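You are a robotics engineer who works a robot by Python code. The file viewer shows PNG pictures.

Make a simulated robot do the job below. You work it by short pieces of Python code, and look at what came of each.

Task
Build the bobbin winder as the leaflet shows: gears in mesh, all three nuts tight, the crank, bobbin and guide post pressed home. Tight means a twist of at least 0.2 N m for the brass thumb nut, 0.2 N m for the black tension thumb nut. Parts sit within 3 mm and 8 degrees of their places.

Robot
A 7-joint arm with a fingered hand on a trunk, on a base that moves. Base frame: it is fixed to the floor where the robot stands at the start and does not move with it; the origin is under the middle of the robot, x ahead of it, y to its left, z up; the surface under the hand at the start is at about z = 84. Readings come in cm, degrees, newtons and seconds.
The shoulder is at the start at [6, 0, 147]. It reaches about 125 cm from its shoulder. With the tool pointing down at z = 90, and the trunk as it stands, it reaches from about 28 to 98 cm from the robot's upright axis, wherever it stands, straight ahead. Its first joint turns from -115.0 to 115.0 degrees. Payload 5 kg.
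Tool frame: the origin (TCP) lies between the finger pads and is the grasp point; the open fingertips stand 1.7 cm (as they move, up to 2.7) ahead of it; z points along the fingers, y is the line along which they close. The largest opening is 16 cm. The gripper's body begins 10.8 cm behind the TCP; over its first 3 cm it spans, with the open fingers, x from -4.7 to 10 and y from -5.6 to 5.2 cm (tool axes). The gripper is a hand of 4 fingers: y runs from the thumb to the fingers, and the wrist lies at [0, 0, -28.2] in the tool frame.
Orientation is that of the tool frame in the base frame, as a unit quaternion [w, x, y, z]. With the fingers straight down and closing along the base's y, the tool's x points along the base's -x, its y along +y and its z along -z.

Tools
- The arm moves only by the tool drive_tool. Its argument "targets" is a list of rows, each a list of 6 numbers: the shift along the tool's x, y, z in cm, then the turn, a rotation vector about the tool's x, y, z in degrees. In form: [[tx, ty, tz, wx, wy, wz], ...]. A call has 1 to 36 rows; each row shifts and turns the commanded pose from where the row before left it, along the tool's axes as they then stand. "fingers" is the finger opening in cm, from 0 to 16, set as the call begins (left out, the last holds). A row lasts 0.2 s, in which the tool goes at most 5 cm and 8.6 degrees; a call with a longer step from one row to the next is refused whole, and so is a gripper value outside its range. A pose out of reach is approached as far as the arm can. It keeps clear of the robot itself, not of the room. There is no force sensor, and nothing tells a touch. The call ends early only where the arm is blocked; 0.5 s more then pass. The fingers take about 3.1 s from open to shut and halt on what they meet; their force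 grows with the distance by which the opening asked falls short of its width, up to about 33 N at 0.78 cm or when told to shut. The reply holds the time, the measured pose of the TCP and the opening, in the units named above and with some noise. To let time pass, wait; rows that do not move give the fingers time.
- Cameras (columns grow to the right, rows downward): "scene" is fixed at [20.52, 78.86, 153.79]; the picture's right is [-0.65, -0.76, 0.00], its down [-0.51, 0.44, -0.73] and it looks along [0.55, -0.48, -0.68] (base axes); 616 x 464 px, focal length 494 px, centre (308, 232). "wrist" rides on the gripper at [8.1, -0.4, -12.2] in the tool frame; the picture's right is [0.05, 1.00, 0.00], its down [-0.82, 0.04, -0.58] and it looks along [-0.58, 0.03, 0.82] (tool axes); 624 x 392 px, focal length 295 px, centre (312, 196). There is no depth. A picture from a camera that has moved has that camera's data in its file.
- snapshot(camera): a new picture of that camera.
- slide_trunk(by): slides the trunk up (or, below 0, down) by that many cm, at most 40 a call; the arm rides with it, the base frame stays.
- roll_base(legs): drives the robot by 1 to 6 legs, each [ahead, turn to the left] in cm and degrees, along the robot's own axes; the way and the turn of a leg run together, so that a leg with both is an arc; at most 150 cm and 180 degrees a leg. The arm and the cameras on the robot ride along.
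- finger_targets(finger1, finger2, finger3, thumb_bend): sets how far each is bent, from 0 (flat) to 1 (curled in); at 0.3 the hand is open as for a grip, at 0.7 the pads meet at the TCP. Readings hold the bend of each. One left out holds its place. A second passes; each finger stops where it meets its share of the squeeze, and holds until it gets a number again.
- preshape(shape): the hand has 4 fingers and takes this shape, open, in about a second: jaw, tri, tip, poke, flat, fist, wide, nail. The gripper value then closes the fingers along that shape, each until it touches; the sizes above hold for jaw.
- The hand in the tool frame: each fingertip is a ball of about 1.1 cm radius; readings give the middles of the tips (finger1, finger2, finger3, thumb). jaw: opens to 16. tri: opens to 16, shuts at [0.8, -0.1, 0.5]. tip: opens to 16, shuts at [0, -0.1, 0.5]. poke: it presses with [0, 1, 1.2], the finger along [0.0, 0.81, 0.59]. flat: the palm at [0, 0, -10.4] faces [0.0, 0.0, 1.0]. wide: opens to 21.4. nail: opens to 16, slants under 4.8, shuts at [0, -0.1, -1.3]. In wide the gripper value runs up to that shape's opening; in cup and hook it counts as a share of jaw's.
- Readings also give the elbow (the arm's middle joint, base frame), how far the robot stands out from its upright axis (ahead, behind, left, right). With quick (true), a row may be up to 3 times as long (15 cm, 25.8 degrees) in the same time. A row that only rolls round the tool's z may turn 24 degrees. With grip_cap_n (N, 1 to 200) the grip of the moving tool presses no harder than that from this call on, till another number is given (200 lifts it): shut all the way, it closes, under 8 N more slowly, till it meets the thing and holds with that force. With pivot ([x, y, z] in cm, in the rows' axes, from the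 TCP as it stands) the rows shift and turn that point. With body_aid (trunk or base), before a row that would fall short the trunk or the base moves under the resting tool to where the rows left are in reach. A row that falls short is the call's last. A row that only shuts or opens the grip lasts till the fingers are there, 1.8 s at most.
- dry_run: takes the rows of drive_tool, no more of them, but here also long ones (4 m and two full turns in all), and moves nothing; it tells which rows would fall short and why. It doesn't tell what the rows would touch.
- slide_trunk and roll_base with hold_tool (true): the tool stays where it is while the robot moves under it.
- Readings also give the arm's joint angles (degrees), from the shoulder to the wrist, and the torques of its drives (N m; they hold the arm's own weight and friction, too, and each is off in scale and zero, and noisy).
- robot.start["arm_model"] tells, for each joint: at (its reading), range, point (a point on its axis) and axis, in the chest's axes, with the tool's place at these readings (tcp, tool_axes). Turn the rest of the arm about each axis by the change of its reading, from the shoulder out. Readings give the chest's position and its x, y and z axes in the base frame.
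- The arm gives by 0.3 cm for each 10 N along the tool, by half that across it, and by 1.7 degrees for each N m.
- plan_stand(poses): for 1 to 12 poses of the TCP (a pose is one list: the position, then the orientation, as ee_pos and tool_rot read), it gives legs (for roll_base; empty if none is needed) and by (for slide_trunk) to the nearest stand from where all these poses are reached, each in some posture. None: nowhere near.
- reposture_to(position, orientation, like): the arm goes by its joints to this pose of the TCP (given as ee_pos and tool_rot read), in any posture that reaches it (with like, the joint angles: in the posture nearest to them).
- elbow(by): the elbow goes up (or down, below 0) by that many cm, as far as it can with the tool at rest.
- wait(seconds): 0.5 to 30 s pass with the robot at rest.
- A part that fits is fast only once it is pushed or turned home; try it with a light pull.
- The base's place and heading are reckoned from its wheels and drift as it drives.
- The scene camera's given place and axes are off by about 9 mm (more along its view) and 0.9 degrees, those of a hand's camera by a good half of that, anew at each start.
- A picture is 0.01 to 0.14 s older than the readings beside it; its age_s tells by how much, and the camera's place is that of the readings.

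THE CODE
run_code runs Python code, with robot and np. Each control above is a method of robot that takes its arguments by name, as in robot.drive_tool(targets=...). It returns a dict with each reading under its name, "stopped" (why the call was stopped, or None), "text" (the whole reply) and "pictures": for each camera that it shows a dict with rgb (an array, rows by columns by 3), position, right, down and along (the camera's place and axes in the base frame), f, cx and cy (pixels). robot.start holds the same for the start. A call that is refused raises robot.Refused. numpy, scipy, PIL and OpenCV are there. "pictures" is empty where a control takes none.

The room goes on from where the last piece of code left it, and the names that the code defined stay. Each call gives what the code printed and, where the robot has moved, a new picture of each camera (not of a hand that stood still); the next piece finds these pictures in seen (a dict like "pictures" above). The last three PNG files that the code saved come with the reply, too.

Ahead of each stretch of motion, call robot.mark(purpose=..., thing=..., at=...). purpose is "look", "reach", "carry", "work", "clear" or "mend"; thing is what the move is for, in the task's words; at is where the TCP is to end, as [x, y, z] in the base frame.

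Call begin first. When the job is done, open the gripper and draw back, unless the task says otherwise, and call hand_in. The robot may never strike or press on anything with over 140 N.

Request:
begin()

```text
The code runs in /workdir/runs/start0.
clock: 0.0
ee_pos: [56.69, -21.56, 109.66]
tool_rot: [0.001, 0.0, 1.0, -0.001]
grip_width: 15.98
shape: jaw
bend: [0.3, 0.3, 0.3, 0.3]
fingertips: [[3.03, 8.97, 0.72], [0.03, 9.01, 0.69], [-3.0, 8.93, 0.62], [-0.05, -9.17, 0.42]]
joint angles: [26.9, 43.5, 4.5, 119.3, -10.4, 17.6, -103.7]
joint torques: [-1.24, -37.73, 0.17, -7.55, -0.04, -0.29, 0.12]
elbow: [39.43, -16.43, 180.23]
trunk travel left (down, up): [-82.5, 16.5]
robot x, y, heading: [0.01, 0.08, 0.2]
stands out: [62.6, 31.0, 35.0, 35.0]
chest position: [-0.22, 0.31, 147.05]
chest axes: [[1.0, 0.0002, 0.0016], [-0.0002, 1.0, -0.0016], [-0.0016, 0.0016, 1.0]]
at 0 s; pictures: scene, wrist
```

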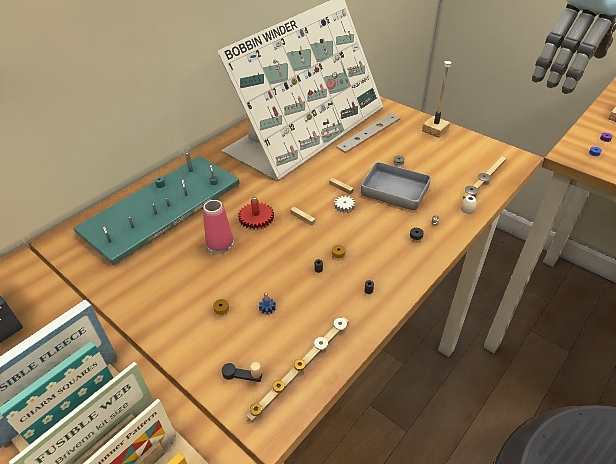

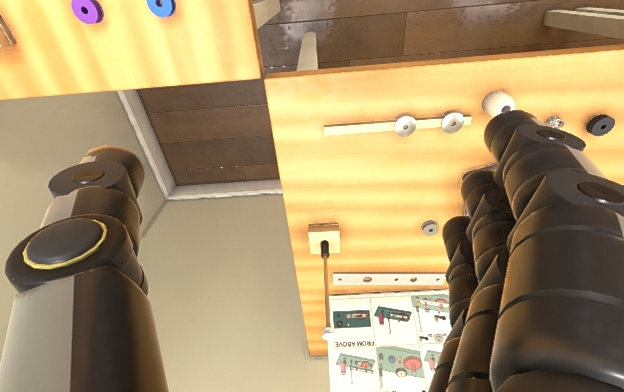

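```python
from PIL import Image
import json, os
print(os.getcwd())
st=robot.start
for k,v in st.items():
    if k not in('pictures',): print(k, v)
for c,p in st['pictures'].items():
    print(c,{k:v for k,v in p.items() if k!='rgb'})
im=Image.fromarray(st['pictures']['scene']['rgb'])
im.resize((616*3,464*3),Image.LANCZOS).save('scene0.png')
im.crop((210,0,400,185)).resize((190*7,185*7),Image.LANCZOS).save('leaf0.png')
```

```text
/workdir/runs/start0
stopped None
text clock: 0.0
ee_pos: [56.69, -21.56, 109.66]
tool_rot: [0.001, 0.0, 1.0, -0.001]
grip_width: 15.98
shape: jaw
bend: [0.3, 0.3, 0.3, 0.3]
fingertips: [[3.03, 8.97, 0.72], [0.03, 9.01, 0.69], [-3.0, 8.93, 0.62], [-0.05, -9.17, 0.42]]
joint angles: [26.9, 43.5, 4.5, 119.3, -10.4, 17.6, -103.7]
joint torques: [-1.24, -37.73, 0.17, -7.55, -0.04, -0.29, 0.12]
elbow: [39.43, -16.43, 180.23]
trunk travel left (down, up): [-82.5, 16.5]
robot x, y, heading: [0.01, 0.08, 0.2]
stands out: [62.6, 31.0, 35.0, 35.0]
chest position: [-0.22, 0.31, 147.05]
chest axes: [[1.0, 0.0002, 0.0016], [-0.0002, 1.0, -0.0016], [-0.0016, 0.0016, 1.0]]
clock 0.0
ee_pos [56.69, -21.56, 109.66]
tool_rot [0.001, 0.0, 1.0, -0.001]
grip_width 15.98
shape jaw
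bend [0.3, 0.3, 0.3, 0.3]
fingertips [[3.03, 8.97, 0.72], [0.03, 9.01, 0.69], [-3.0, 8.93, 0.62], [-0.05, -9.17, 0.42]]
joint angles [26.9, 43.5, 4.5, 119.3, -10.4, 17.6, -103.7]
joint torques [-1.24, -37.73, 0.17, -7.55, -0.04, -0.29, 0.12]
elbow [39.43, -16.43, 180.23]
trunk travel left (down, up) [-82.5, 16.5]
robot x, y, heading [0.01, 0.08, 0.2]
stands out [62.6, 31.0, 35.0, 35.0]
chest position [-0.22, 0.31, 147.05]
chest axes [[1.0, 0.0002, 0.0016], [-0.0002, 1.0, -0.0016], [-0.0016, 0.0016, 1.0]]
arm_model {'at': [26.89, 43.48, 4.53, 119.31, -10.38, 17.56, -103.69], 'range': [[-112.0, 112.0], [-18.0, 155.0], [-147.0, 147.0], [2.0, 147.0], [-164.0, 164.0], [-115.0, 115.0], [-172.0, 172.0]], 'point': [[6.2, -0.2, -10.0], [6.22, -0.22, 0.0], [15.43, -4.89, 10.84], [39.85, -16.92, 33.18], [47.9, -19.66, 20.39], [57.04, -21.86, -9.51], [57.03, -21.85, -16.51]], 'axis': [[-0.0016, 0.0016, -1.0], [0.4523, 0.8918, 0.0007], [0.6148, -0.3124, 0.7242], [0.3999, 0.9149, 0.0552], [0.2917, -0.07, -0.9539], [0.2368, 0.9716, 0.0011], [-0.0016, 0.0016, -1.0]], 'slides': [False, False, False, False, False, False, False], 'tcp': [57.0, -21.81, -37.68], 'tool_axes': [[-1.0, 0.0001, 0.0016], [0.0001, 1.0, 0.0016], [-0.0016, 0.0016, -1.0]]}
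scene {'position': array([ 20.52,  78.86, 153.79]), 'right': array([-0.6545, -0.7561,  0.    ]), 'down': array([-0.5137,  0.4447, -0.7337]), 'along': array([ 0.5548, -0.4802, -0.6794]), 'f': 493.9, 'cx': 308.0, 'cy': 232.0, 'age_s': 0.056}
wrist {'position': array([ 48.49, -21.98, 121.85]), 'right': array([-0.0506,  0.9988, -0.0014]), 'down': array([0.8144, 0.0421, 0.5787]), 'along': array([ 0.5781,  0.0281, -0.8156]), 'f': 294.7, 'cx': 312.0, 'cy': 196.0, 'age_s': 0.04}
at 0 s; pictures: scene0.png, leaf0.png
```

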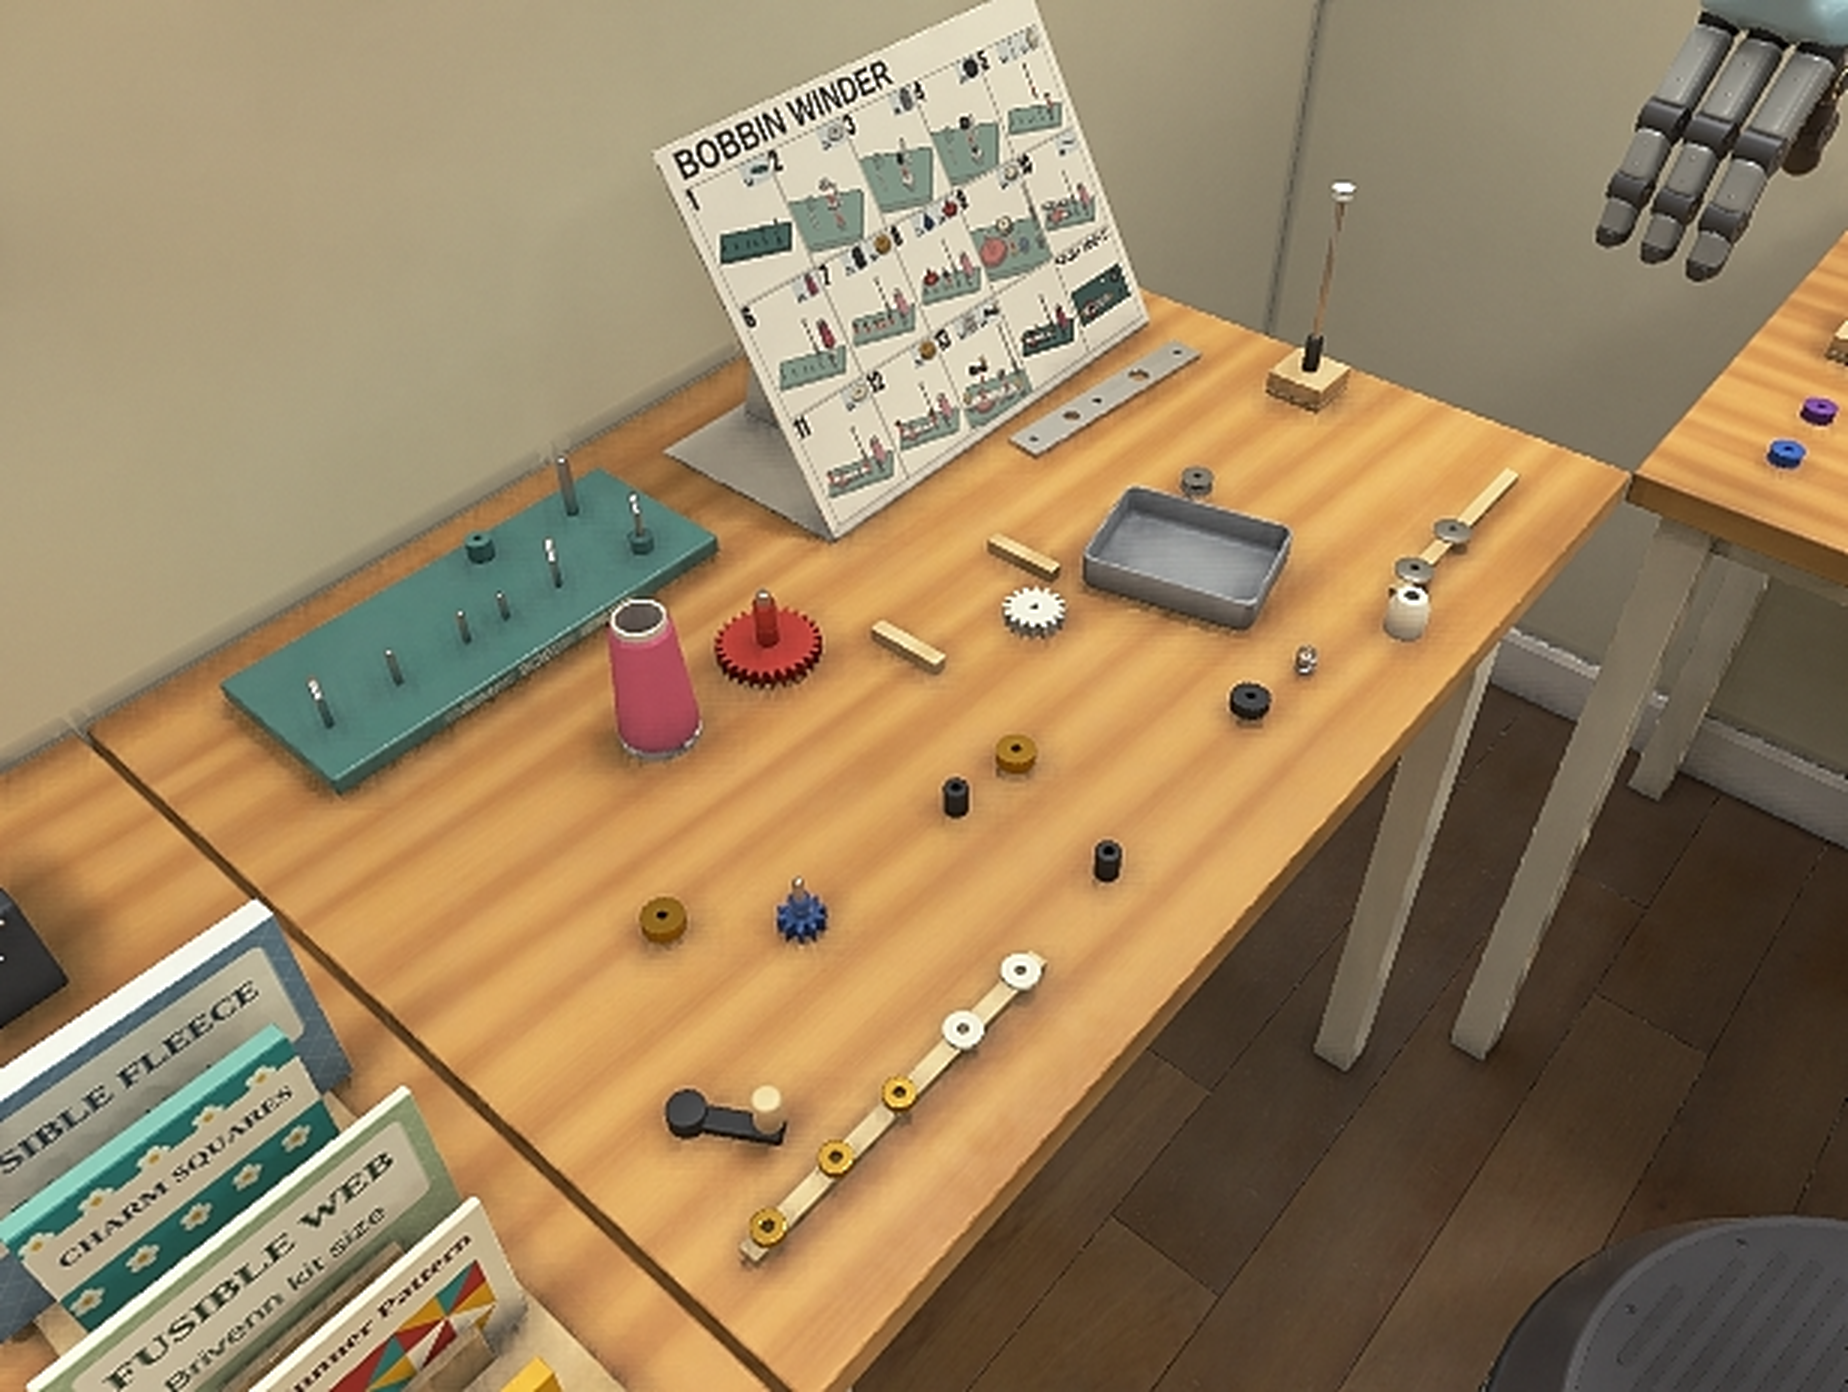

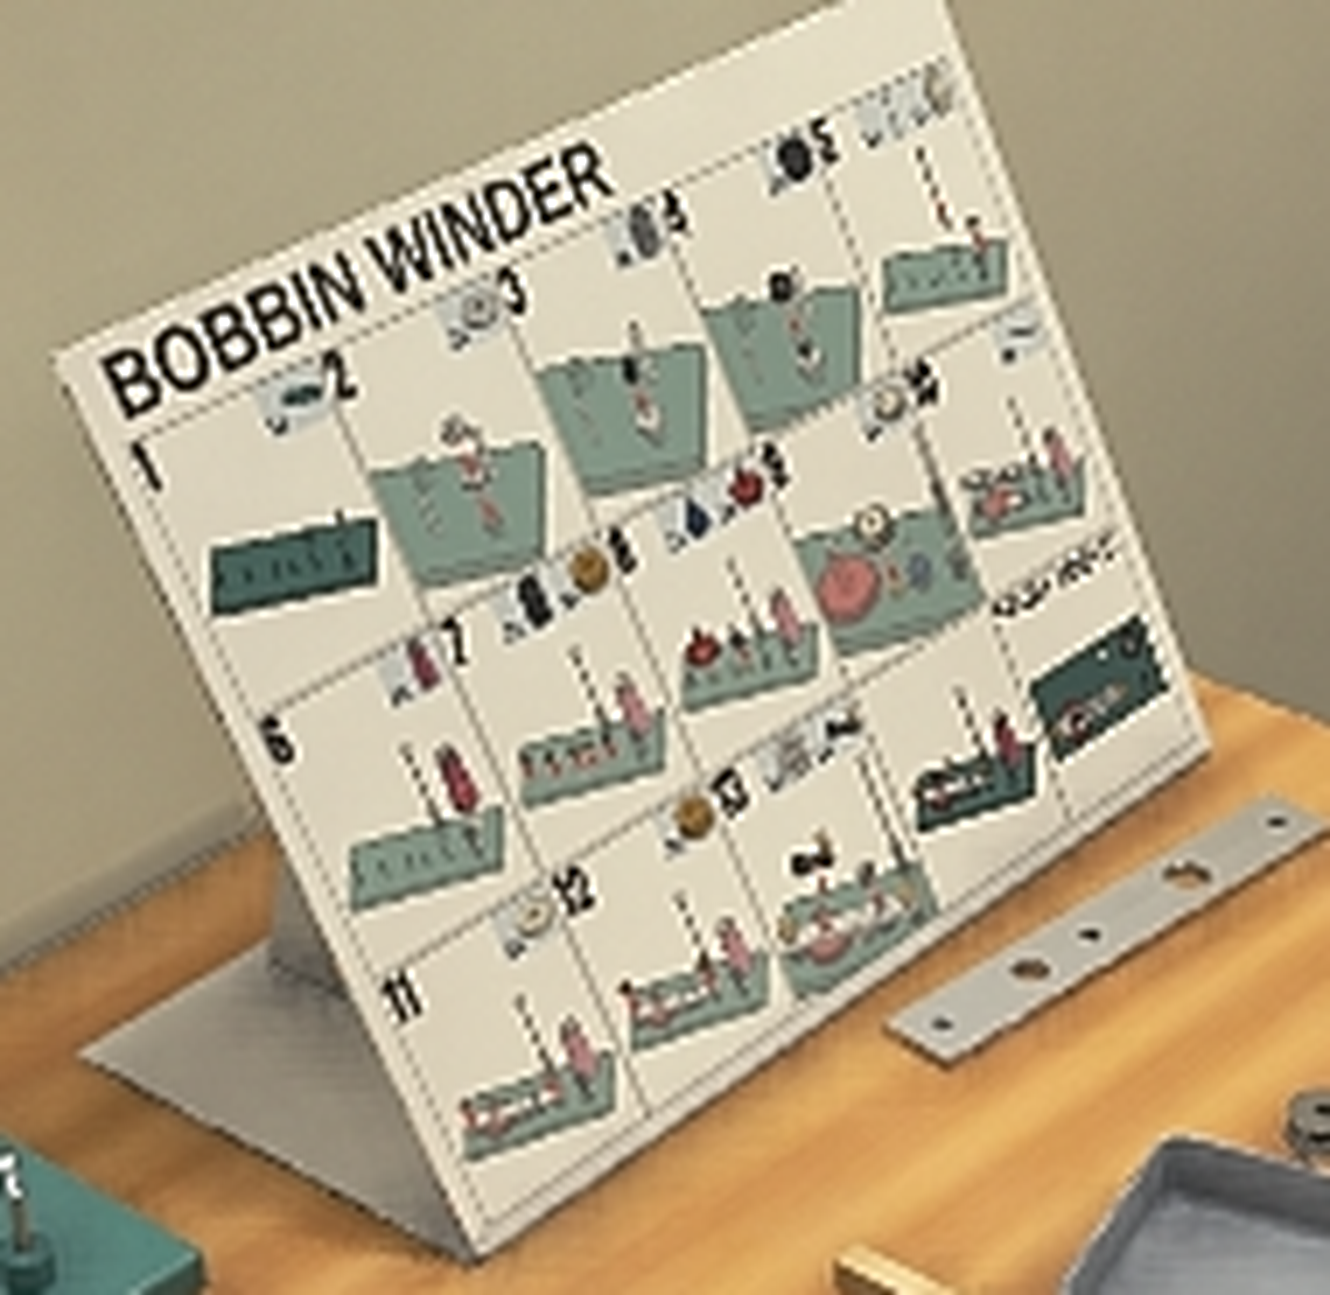

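```python
import numpy as np, cv2
from scipy.spatial.transform import Rotation as Rot
np.set_printoptions(precision=2,suppress=True,linewidth=160)
def ray(p,u,v):
    d=np.array(p['along'])+np.array(p['right'])*(u-p['cx'])/p['f']+np.array(p['down'])*(v-p['cy'])/p['f']
    return d/np.linalg.norm(d)
def onz(p,u,v,z):
    d=ray(p,u,v); o=np.array(p['position']); return o+d*(z-o[2])/d[2]
def proj(p,X):
    d=np.array(X,float)-np.array(p['position']); z=d@np.array(p['along'])
    return np.array([p['cx']+p['f']*(d@np.array(p['right']))/z, p['cy']+p['f']*(d@np.array(p['down']))/z]).T
def tri(obs):
    A=np.zeros((3,3));b=np.zeros(3)
    for p,u,v in obs:
        d=ray(p,u,v);M=np.eye(3)-np.outer(d,d);A+=M;b+=M@np.array(p['position'])
    X=np.linalg.solve(A,b)
    return X,[np.round(proj(p,X)-[u,v],1) for p,u,v in obs]
S0=st['pictures']['scene'];W0=st['pictures']['wrist']
pts={'leafBL':(835,540),'leafBR':(1150,323),'base1':(340,795),'base2':(718,550),'base3':(222,700),'base4':(603,485),
'cone':(658,740),'red':(768,655),'white':(1035,615),'blue':(802,925),'nutA':(663,928),'nutB':(1016,762),'spA':(956,810),'spB':(1107,873),
'blacknut':(1250,712),'spring':(1305,668),'eyelet':(1406,628),'bobbin':(1197,490),'block':(1308,392),'barL':(1025,445),'barR':(1187,352),'crank':(686,1125),'crankk':(768,1135),
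'w1':(767,1230),'w2':(835,1160),'w3':(898,1095),'w4':(962,1032),'w5':(1020,973),'d1':(1414,572),'d2':(1452,533),'tray':(1185,570),'corner':(1632,472),'cornerL':(795,1392),'cornerBL':(88,735)}
for k,(u,v) in pts.items(): print(k,onz(S0,u/3-0.33,v/3-0.33,84))
print(tri([(S0,1632/3,472/3),(W0,265,79)]))
print(tri([(S0,1250/3,700/3),(W0,601,124)]))
print(tri([(S0,1452/3,530/3),(W0,405,126)]))
print(tri([(S0,1343/3,190/3),(W0,329,333)]))
Image.fromarray(W0['rgb']).resize((624*3,392*3),Image.LANCZOS).save('w0.png')
```

```text
leafBL [95.8  23.02 84.  ]
leafBR [103.14 -21.02  84.  ]
base1 [95.23 64.26 84.  ]
base2 [100.73  30.69  84.  ]
base3 [109.11  66.5   84.  ]
base4 [114.13  32.75  84.  ]
cone [86.04 45.89 84.  ]
red [88.2  35.13 84.  ]
white [78.93 17.58 84.  ]
blue [67.21 48.12 84.  ]
nutA [72.43 54.49 84.  ]
nutB [68.78 29.12 84.  ]
spA [68.16 35.   84.  ]
spB [58.16 31.49 84.  ]
blacknut [61.78 13.67 84.  ]
spring [62.18  7.21 84.  ]
eyelet [60.13 -1.87 84.  ]
bobbin [81.78 -3.54 84.  ]
block [ 85.42 -22.47  84.  ]
barL [95.77  2.5  84.  ]
barR [ 97.19 -19.59  84.  ]
crank [60.61 60.87 84.  ]
crankk [57.29 57.94 84.  ]
w1 [53.06 61.13 84.  ]
w2 [53.86 56.18 84.  ]
w3 [54.66 51.23 84.  ]
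w4 [55.39 45.96 84.  ]
w5 [56.19 40.73 84.  ]
d1 [63.71 -7.85 84.  ]
d2 [ 64.72 -14.28  84.  ]
tray [75.31  5.17 84.  ]
corner [ 59.9  -32.77  84.  ]
cornerL [45.83 64.86 84.  ]
cornerBL [111.61  74.69  84.  ]
(array([ 57.38, -26.76,  87.69]), [array([1.2, 0.6]), array([0.6, 2.8])])
(array([60.86, 15.04, 86.36]), [array([0.5, 0.5]), array([-0.1,  1.3])])
(array([62.21, -9.84, 87.42]), [array([1.3, 1.1]), array([0.1, 3.2])])
(array([ 82.72, -18.38, 103.49]), [array([0.8, 4.8]), array([-1.1, 10.1])])
at 0 s; pictures: w0.png
```

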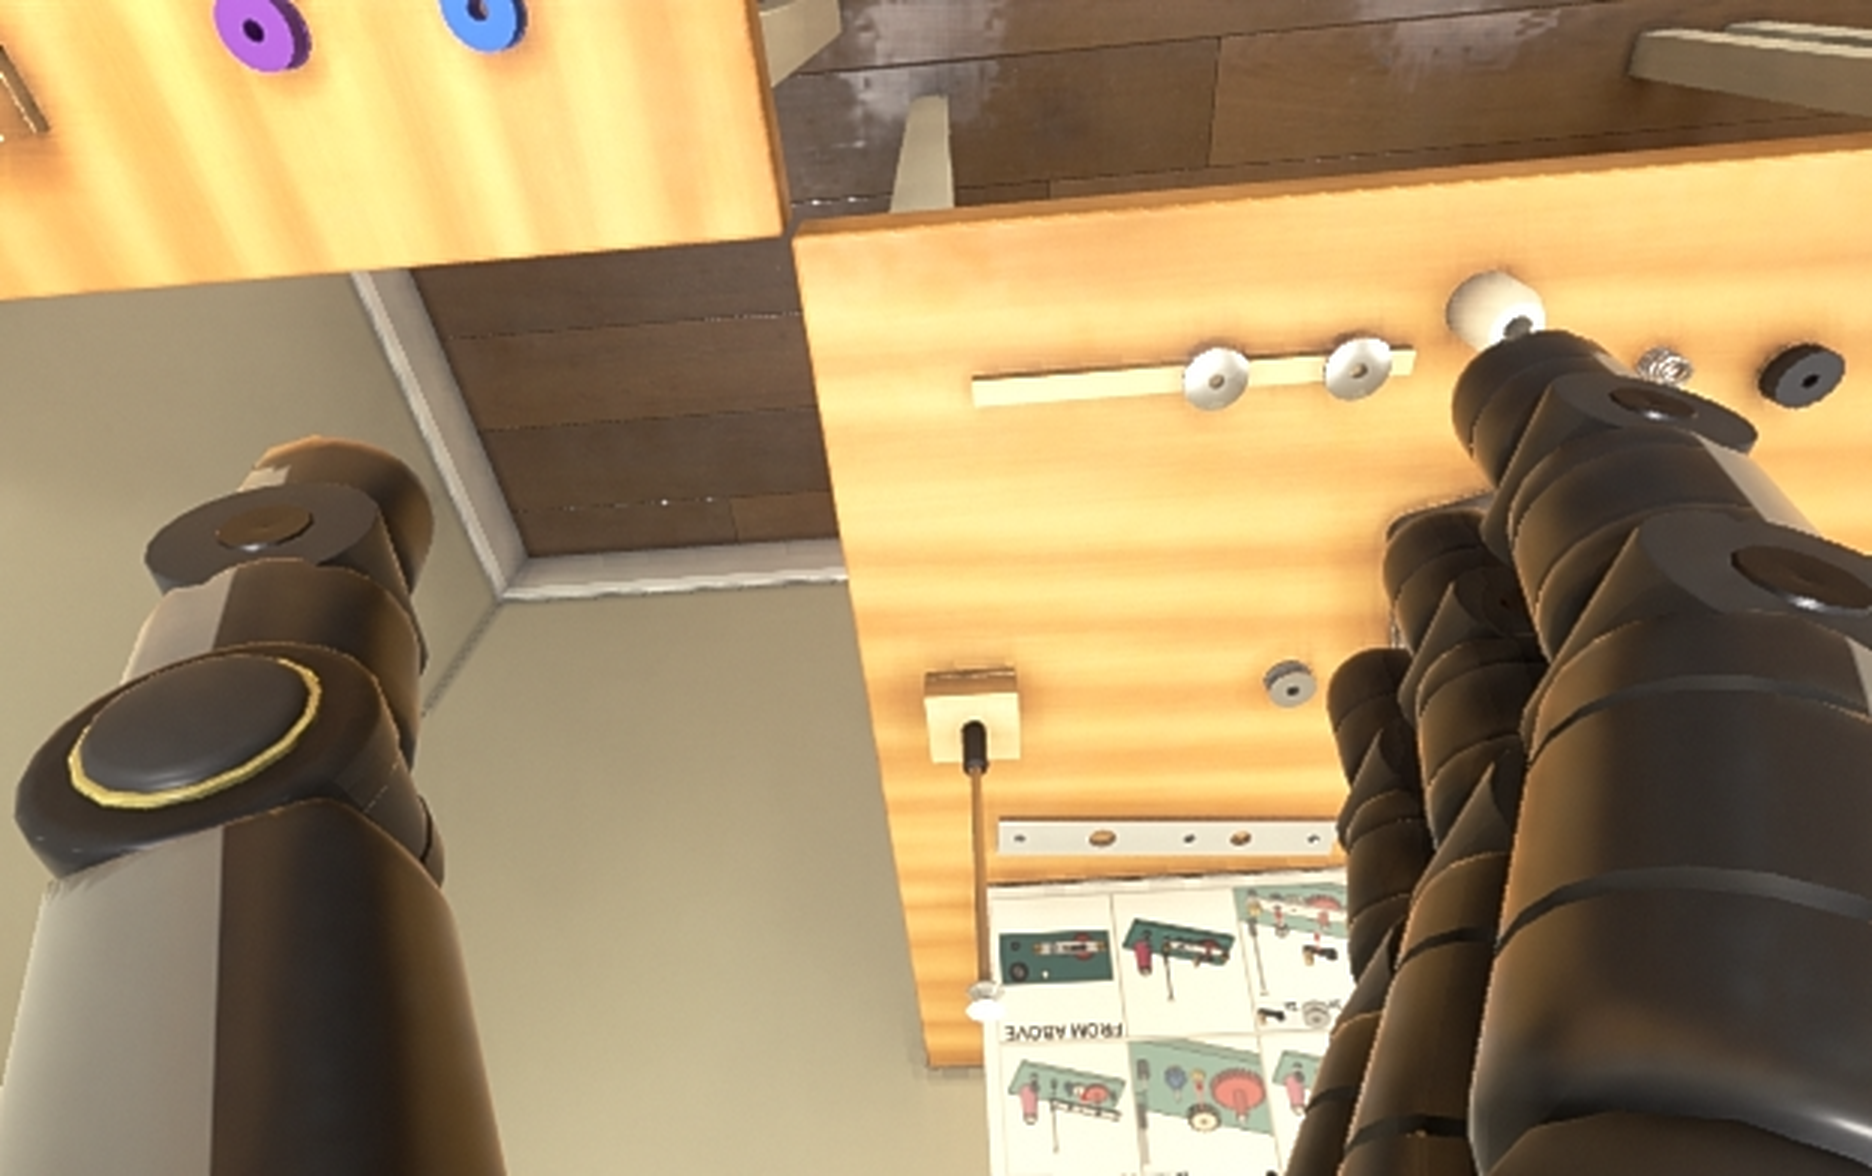

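```python
for z in (20,25,30,35):
    print(z,[np.round(np.r_[onz(S0,u/3,v/3,z)[:2],np.linalg.norm(onz(S0,u/3,v/3,z)[:2])],1) for u,v in [(1492,1392),(1600,1265),(1848,1215),(1570,1392),(1700,1270)]])
for u,v in [(1340,1068),(1478,1058),(1650,797)]: print(onz(S0,u/3,v/3,0))
print(onz(W0,1640/3,55/3,0),onz(W0,930/3,97/3,0))
q=[0,0,1,0]
P=[[102,62,88],[108,36,100],[96,-10,86],[85,-22,100],[53,61,86],[56,41,86],[62,7,86],[64,-14,86]]
print(robot.plan_stand(poses=[p+q for p in P]))
help(robot)
```

```text
20 [array([28.7,  5.5, 29.2]), array([ 28.7, -12.2,  31.2]), array([ 15.8, -34.9,  38.3]), array([24.2,  0.3, 24.2]), array([ 22.3, -18.9,  29.2])]
25 [array([28.4,  8.3, 29.6]), array([28.4, -8.8, 29.8]), array([ 15.9, -30.6,  34.5]), array([24.1,  3.3, 24.3]), array([ 22.3, -15.2,  27. ])]
30 [array([28.1, 11. , 30.2]), array([28.1, -5.4, 28.6]), array([ 16.1, -26.4,  30.9]), array([23.9,  6.2, 24.7]), array([ 22.2, -11.6,  25. ])]
35 [array([27.8, 13.8, 31. ]), array([27.8, -2. , 27.9]), array([ 16.3, -22.1,  27.5]), array([23.8,  9.1, 25.5]), array([22.1, -7.9, 23.5])]
[ 63.63 -24.57   0.  ]
[ 53.58 -38.32   0.  ]
[ 62.5  -94.11   0.  ]
[53.39 61.45  0.  ] [ 62.01 -22.2    0.  ]
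{'stopped': None, 'text': 'legs: [[0.0, 18.4], [47.43, 0.0], [0.0, -33.4]]\nby: 10.0', 'legs': [[0.0, 18.4], [47.43, 0.0], [0.0, -33.4]], 'by': 10.0, 'pictures': {}}
Help on Robot in module __main__ object:

class Robot(builtins.object)
 |  Methods defined here:
 |
 |  __getattr__(self, name)
 |
 |  __init__(self)
 |      Initialize self.  See help(type(self)) for accurate signature.
 |
 |  ----------------------------------------------------------------------
 |  Data descriptors defined here:
 |
 |  __dict__
 |      dictionary for instance variables
 |
 |  __weakref__
 |      list of weak references to the object
 |
 |  ----------------------------------------------------------------------
 |  Data and other attributes defined here:
 |
 |  Refused = <class '__main__.Refused'>
at 0 s; pictures: scene, wrist
```

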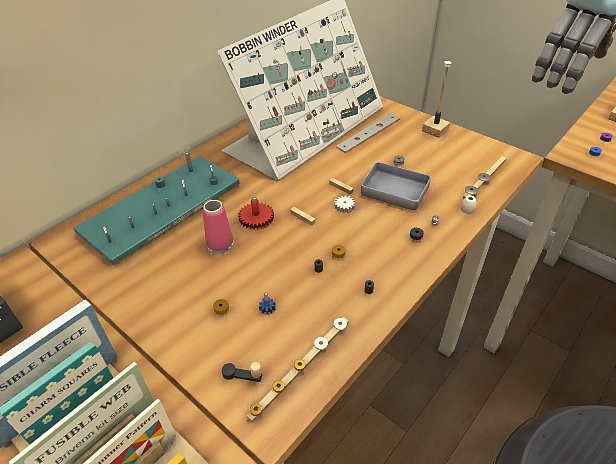

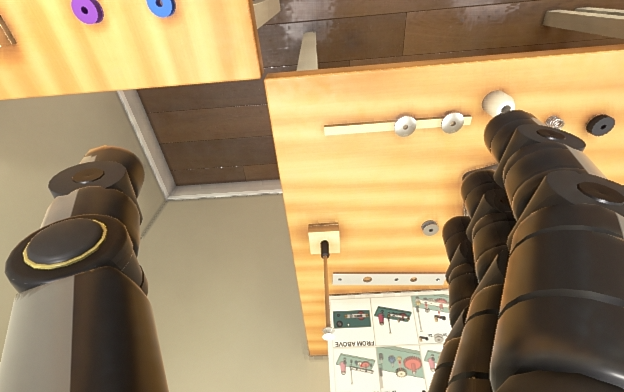

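```python
robot.mark(purpose="look",thing="leaflet",at=[82,6,110])
r=robot.roll_base(legs=[[0,47],[35,0],[0,-45]])
print(r['text'])
```

```text
clock: 8.7
ee_pos: [83.49, 40.59, 109.47]
tool_rot: [0.002, -0.304, 0.953, 0.0]
grip_width: 15.98
shape: jaw
bend: [0.3, 0.3, 0.3, 0.3]
fingertips: [[2.97, 9.02, 0.59], [-0.02, 9.03, 0.59], [-2.95, 8.96, 0.53], [-0.05, -9.17, 0.42]]
joint angles: [26.8, 43.5, 4.5, 119.4, -10.5, 17.4, -103.6]
joint torques: [-1.35, -39.36, -0.55, -8.07, -0.02, -0.31, 0.08]
elbow: [66.24, 35.15, 180.43]
trunk travel left (down, up): [-82.5, 16.5]
robot x, y, heading: [24.7, 25.3, 35.5]
stands out: [62.8, 31.0, 35.0, 35.0]
chest position: [24.68, 25.35, 147.07]
chest axes: [[0.8149, 0.5795, 0.0], [-0.5795, 0.8149, -0.0001], [0.0, 0.0001, 1.0]]
stopped in leg 3: the robot was blocked (the scanner: something stands in the base's way); the commanded pose is now the measured one
at 9 s; pictures: scene, wrist
```

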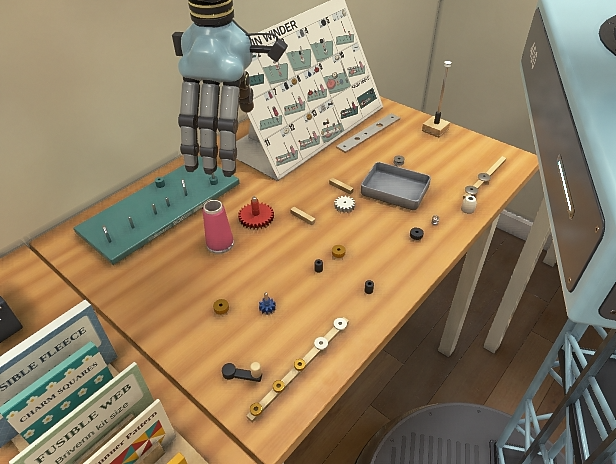

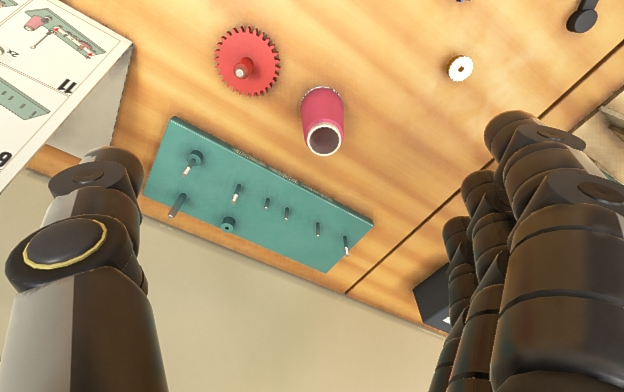

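```python
rs=[robot.snapshot(camera='wrist') for i in range(6)]
print(rs[0].keys()); print(rs[0]['text'])
for r in rs:
    p=r['pictures']['wrist']
    print(r.get('ee_pos'),r.get('tool_rot'),np.round(p['position'],3).tolist(),np.round(p['along'],4).tolist(),r.get('clock'))
a=np.array([r['pictures']['wrist']['rgb'] for r in rs]).astype(float)
print(a.std(0).mean())
Image.fromarray(a.mean(0).astype(np.uint8)).crop((130,0,400,290)).resize((270*5,290*5),Image.BICUBIC).save('w1.png')
```

```text
dict_keys(['stopped', 'text', 'taken', 'pictures'])
taken
None None [76.97, 35.46, 121.77] [0.4543, 0.3572, -0.8161] None
None None [76.97, 35.46, 121.77] [0.4543, 0.3572, -0.8161] None
None None [76.97, 35.46, 121.77] [0.4543, 0.3572, -0.8161] None
None None [76.97, 35.46, 121.77] [0.4543, 0.3572, -0.8161] None
None None [76.97, 35.46, 121.77] [0.4543, 0.3572, -0.8161] None
None None [76.97, 35.46, 121.77] [0.4543, 0.3572, -0.8161] None
8.357634464239286
at 9 s; pictures: w1.png
```

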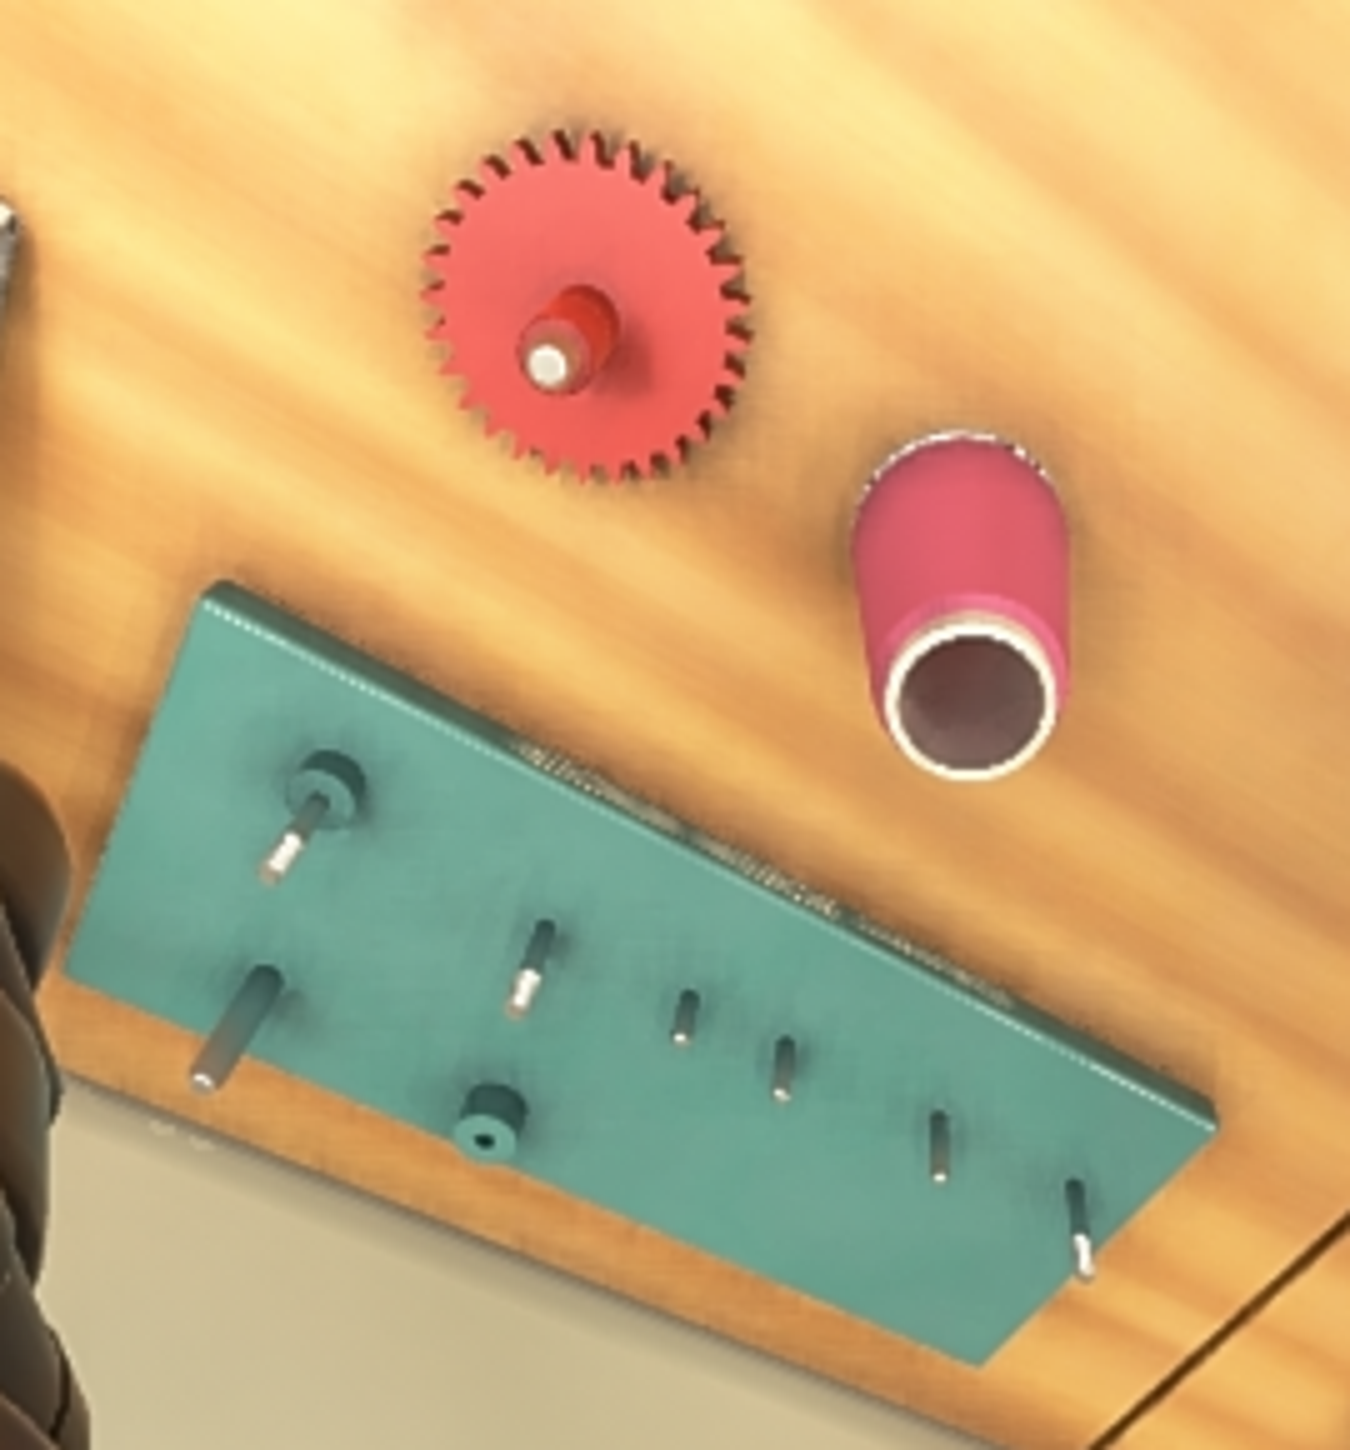

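```python
print([round(float(x.mean()),1) for x in a])
S1=seen['scene'];W1=seen['wrist']
def q2R(q): return Rot.from_quat([q[1],q[2],q[3],q[0]]).as_matrix()
def R2q(R):
    x=Rot.from_matrix(R).as_quat(); return [x[3],x[0],x[1],x[2]]
def Rdown(yaw,pitch=0,roll=0):
    # yaw: heading in which the camera looks (tool -x); pitch>0: fingers lean toward that heading
    R0=np.diag([-1.,1,-1])
    return Rot.from_euler('z',yaw,degrees=True).as_matrix()@Rot.from_euler('y',-pitch,degrees=True).as_matrix()@Rot.from_euler('x',roll,degrees=True).as_matrix()@R0
print(Rdown(0,30))
# triangulate some features
F={'tension_top':((635/3,495/3),(130+272/5,875/5)),'spool_top':((562/3,458/3),(130+203/5,1082/5)),'studR':((550/3,540/3),(130+516/5,1010/5)),
'studL':((313/3,679/3),(130+1086/5,1273/5)),'socket':((478/3,539/3),(130+485/5,1140/5)),'conetop':((639/3,617/3),(130+970/5,702/5)),'redtop':((763/3,595/3),(130+547/5,365/5)),
'leafBL':((835/3,540/3),(132,41))}
for k,(s,w) in F.items(): print(k,tri([(S0,*s),(W1,*w)]))
BL=onz(S0,278,180,84);BR=onz(S0,383,107.5,84);e=(BR-BL)/np.linalg.norm(BR-BL)
d=ray(S0,218.5,50.5);o=S0['position'];TL=o+d*((BL-o)@e)/(d@e);print(BL,BR,TL,e,np.linalg.norm(TL-BL))
```

```text
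[138.8, 143.9, 129.4, 147.9, 155.3, 137.7]
[[-0.87  0.    0.5 ]
 [ 0.    1.    0.  ]
 [-0.5   0.   -0.87]]
tension_top (array([103.3 ,  35.07,  89.34]), [array([2.4, 1.4]), array([0.1, 4.7])])
spool_top (array([111.79,  36.41,  88.75]), [array([2.2, 2. ]), array([-0.8,  4.5])])
studR (array([103.85,  42.3 ,  88.39]), [array([1.9, 1.4]), array([-0.3,  3.5])])
studL (array([101.34,  61.91,  88.32]), [array([0.6, 0.5]), array([-0.1,  0.9])])
socket (array([111.63,  44.72,  85.27]), [array([1.5, 1.4]), array([-0.4,  2.7])])
conetop (array([86.85, 44.83, 93.32]), [array([2.3, 1. ]), array([0.2, 4.6])])
redtop (array([87.94, 34.44, 89.09]), [array([3. , 0.4]), array([1.7, 6.2])])
leafBL (array([93.58, 23.54, 85.49]), [array([ 3.6, -0.3]), array([4.7, 8. ])])
[95.7 23.1 84. ] [103.08 -20.95  84.  ] [111.04  25.67 110.77] [ 0.17 -0.99  0.  ] 30.959503476811115
at 9 s; pictures: none, as the robot has not moved
```

```python
from scipy.spatial.transform import Slerp
class G: pass
G.p=np.array([83.49,40.59,109.47]); G.R=q2R([0.002,-0.304,0.953,0.0]); G.log=[]; G.last=None; G.views={}
def rows_from(poses,p0=None,R0=None):
    p=G.p.copy() if p0 is None else p0; R=G.R.copy() if R0 is None else R0; rows=[]
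    for pn,Rn in poses:
        t=R.T@(np.array(pn)-p); w=Rot.from_matrix(R.T@Rn).as_rotvec(degrees=True)
        rows.append([float(round(x,4)) for x in np.r_[t,w]]); p=np.array(pn,float);R=Rn
    return rows
def path(wps,v=4.0,w=7.5,smooth=True):
    # wps: list of (pos,R[,v]); returns per-row poses with eased ends and rounded corners
    P=[G.p.copy()];Rs=[G.R.copy()];T=[0]
    for x in wps:
        pn=np.array(x[0],float);Rn=Rs[-1] if x[1] is None else x[1];vv=x[2] if len(x)>2 else v
        ang=np.degrees(Rot.from_matrix(Rs[-1].T@Rn).magnitude())
        T.append(T[-1]+max(np.linalg.norm(pn-P[-1])/vv,ang/w,1e-3));P.append(pn);Rs.append(Rn)
    P=np.array(P);T=np.array(T);n=int(np.ceil(T[-1]));sl=Slerp(T,Rot.from_matrix(np.array(Rs)))
    k=2 if (smooth and n>2) else 0
    out=[]
    for i in range(1,n+k+1):
        ts=np.clip(np.linspace(i-k,i,9)*T[-1]/n,0,T[-1])
        pp=np.array([np.interp(ts,T,P[:,j]).mean() for j in range(3)])
        out.append((pp,sl(min(ts.mean(),T[-1])).as_matrix()))
    return out
def take(r):
    if 'ee_pos' in r:
        G.last=r; G.mp=np.array(r['ee_pos']); G.mR=q2R(r['tool_rot'])
        G.log.append(dict(r,cmd=(G.p.copy(),G.R.copy())))
    return r
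def brief(r):
    d=G.mp-G.p; e=Rot.from_matrix(G.mR@G.R.T).as_rotvec(degrees=True)
    print('t',r['clock'],'pos',G.mp,'dev',d,'rotdev',e,'grip',r['grip_width'],'stopped',r['stopped'])
def drive(poses,fingers=None,cap=None,quiet=False,**kw):
    r=None
    for i in range(0,len(poses),36):
        ch=poses[i:i+36];a=dict(targets=rows_from(ch),**kw)
        if fingers is not None and i==0:a['fingers']=float(fingers)
        if cap is not None and i==0:a['grip_cap_n']=cap
        r=robot.drive_tool(**a);G.p=np.array(ch[-1][0],float);G.R=ch[-1][1].copy();take(r)
        if r['stopped']:
            print('STOPPED',r['text']);G.p=G.mp.copy();G.R=G.mR.copy();break
    if not quiet: brief(r)
    return r
def go(wps,fingers=None,cap=None,v=4.0,w=7.5,quiet=False,**kw): return drive(path(wps,v,w),fingers,cap,quiet,**kw)
def dry(wps):
    r=robot.dry_run(targets=rows_from([(np.array(x[0],float),x[1]) for x in wps]));print(r['text']);return r
def snap(name=None,cam='wrist',n=4):
    ps=[robot.snapshot(camera=cam)['pictures'][cam] for i in range(n)]
    p=dict(ps[-1]);p['rgb']=np.mean([x['rgb'].astype(np.float32) for x in ps],0).clip(0,255).astype(np.uint8);p['raw']=[x['rgb'] for x in ps]
    p['cmd']=(G.p.copy(),G.R.copy());p['read']={k:v for k,v in (G.last or {}).items() if k not in('pictures','text')}
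    if name:G.views[name]=p
    return p
def show(p,box=None,s=3,fn='v.png',rot=False):
    im=Image.fromarray(p['rgb'] if isinstance(p,dict) else p)
    if box: im=im.crop(box)
    im=im.resize((int(im.width*s),int(im.height*s)),Image.BICUBIC)
    if rot: im=im.rotate(180)
    im.save(fn);return im
snap('A0')
CAM=np.array([8.2,-0.4,-12.2])
up=(TL-BL)/np.linalg.norm(TL-BL);nrm=np.cross(e,up);print(nrm)
yawL=np.degrees(np.arctan2(e[0],-e[1]))
def leafpose(s,t,d,pitch=25):
    R=Rdown(yawL,pitch);return BL+s*e+t*up+d*nrm-R@CAM,R
p1,R1=leafpose(9,15,24);print(p1)
dry([(p1,R1),leafpose(22,15,23),leafpose(35,15,23)])
robot.mark(purpose="look",thing="leaflet",at=p1.round(1).tolist())
r=go([((G.p+p1)/2+[-2,0,3],Rdown(22,12)),(p1,R1)])
show(snap('L1'),(120,0,500,392),3.5,'L1.png',rot=True)
```

```text
[-0.85 -0.14  0.5 ]
[ 96.5   14.52 101.44]
every row is in reach
fingertips at the last pose, as now bent (base frame): [[97.7, -2.5, 99.2], [100.4, -2.1, 100.4], [103.0, -1.6, 101.7], [103.3, -20.0, 100.6]]
t 11.2 pos [ 96.49  14.31 101.15] dev [-0.01 -0.21 -0.29] rotdev [-0.01  0.19  0.01] grip 15.98 stopped None
at 11 s; pictures: scene, wrist, L1.png
```

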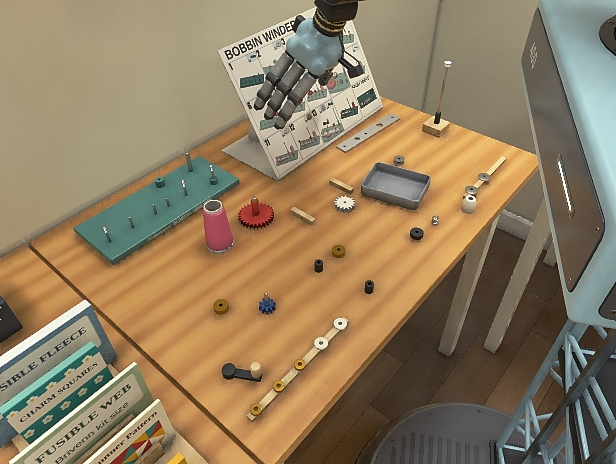

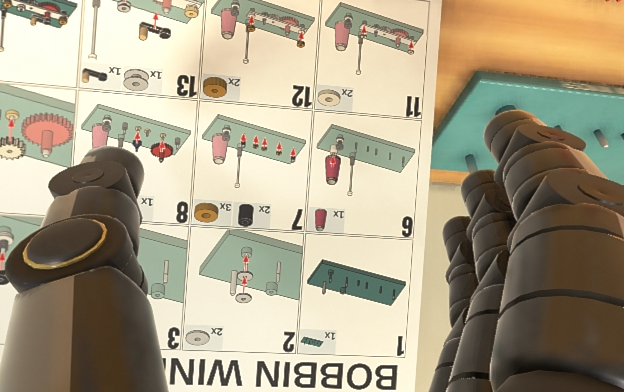

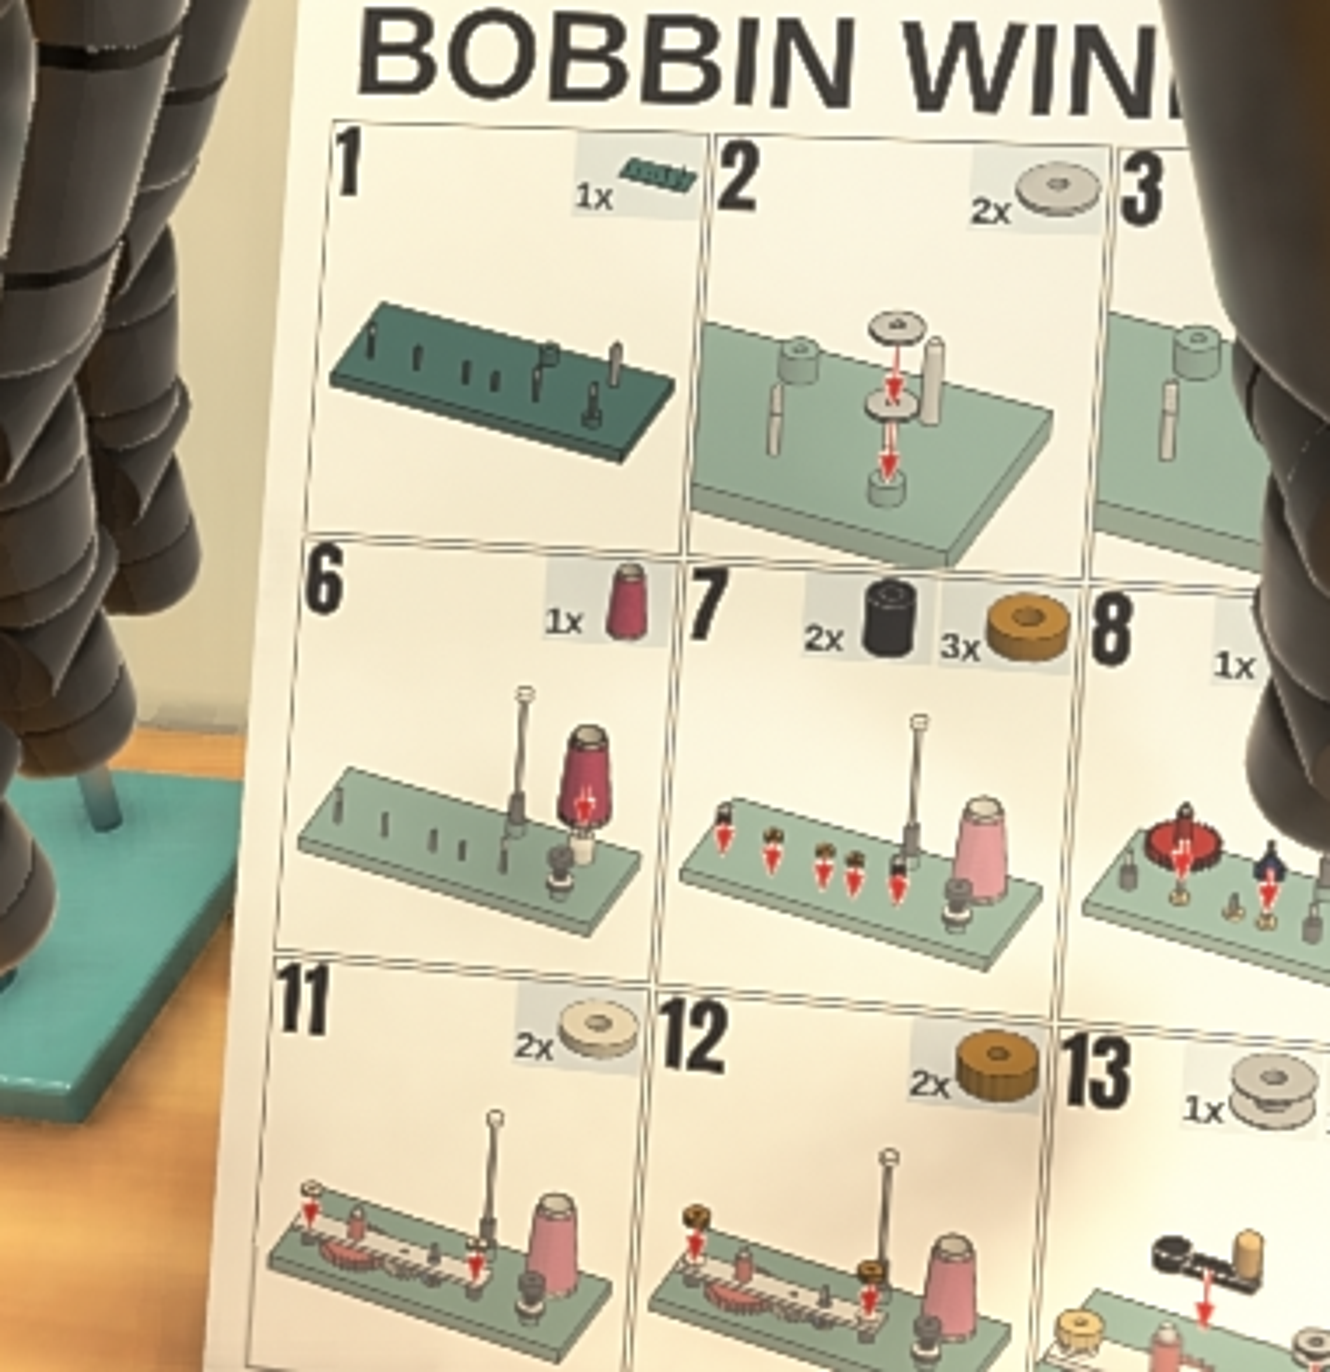

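```python
show(G.views['L1'],(180,225,310,360),8,'L1b.png',rot=True)
p2,R2=leafpose(23,14,24)
robot.mark(purpose="look",thing="leaflet",at=p2.round(1).tolist())
r=go([(p2,R2)])
show(snap('L2'),(120,0,500,392),3.5,'L2.png',rot=True)
```

```text
t 12.8 pos [ 98.55   0.86 100.69] dev [0.23 0.23 0.12] rotdev [-0.04  0.19  0.12] grip 15.98 stopped None
at 13 s; pictures: scene, wrist, L1b.png, L2.png
```

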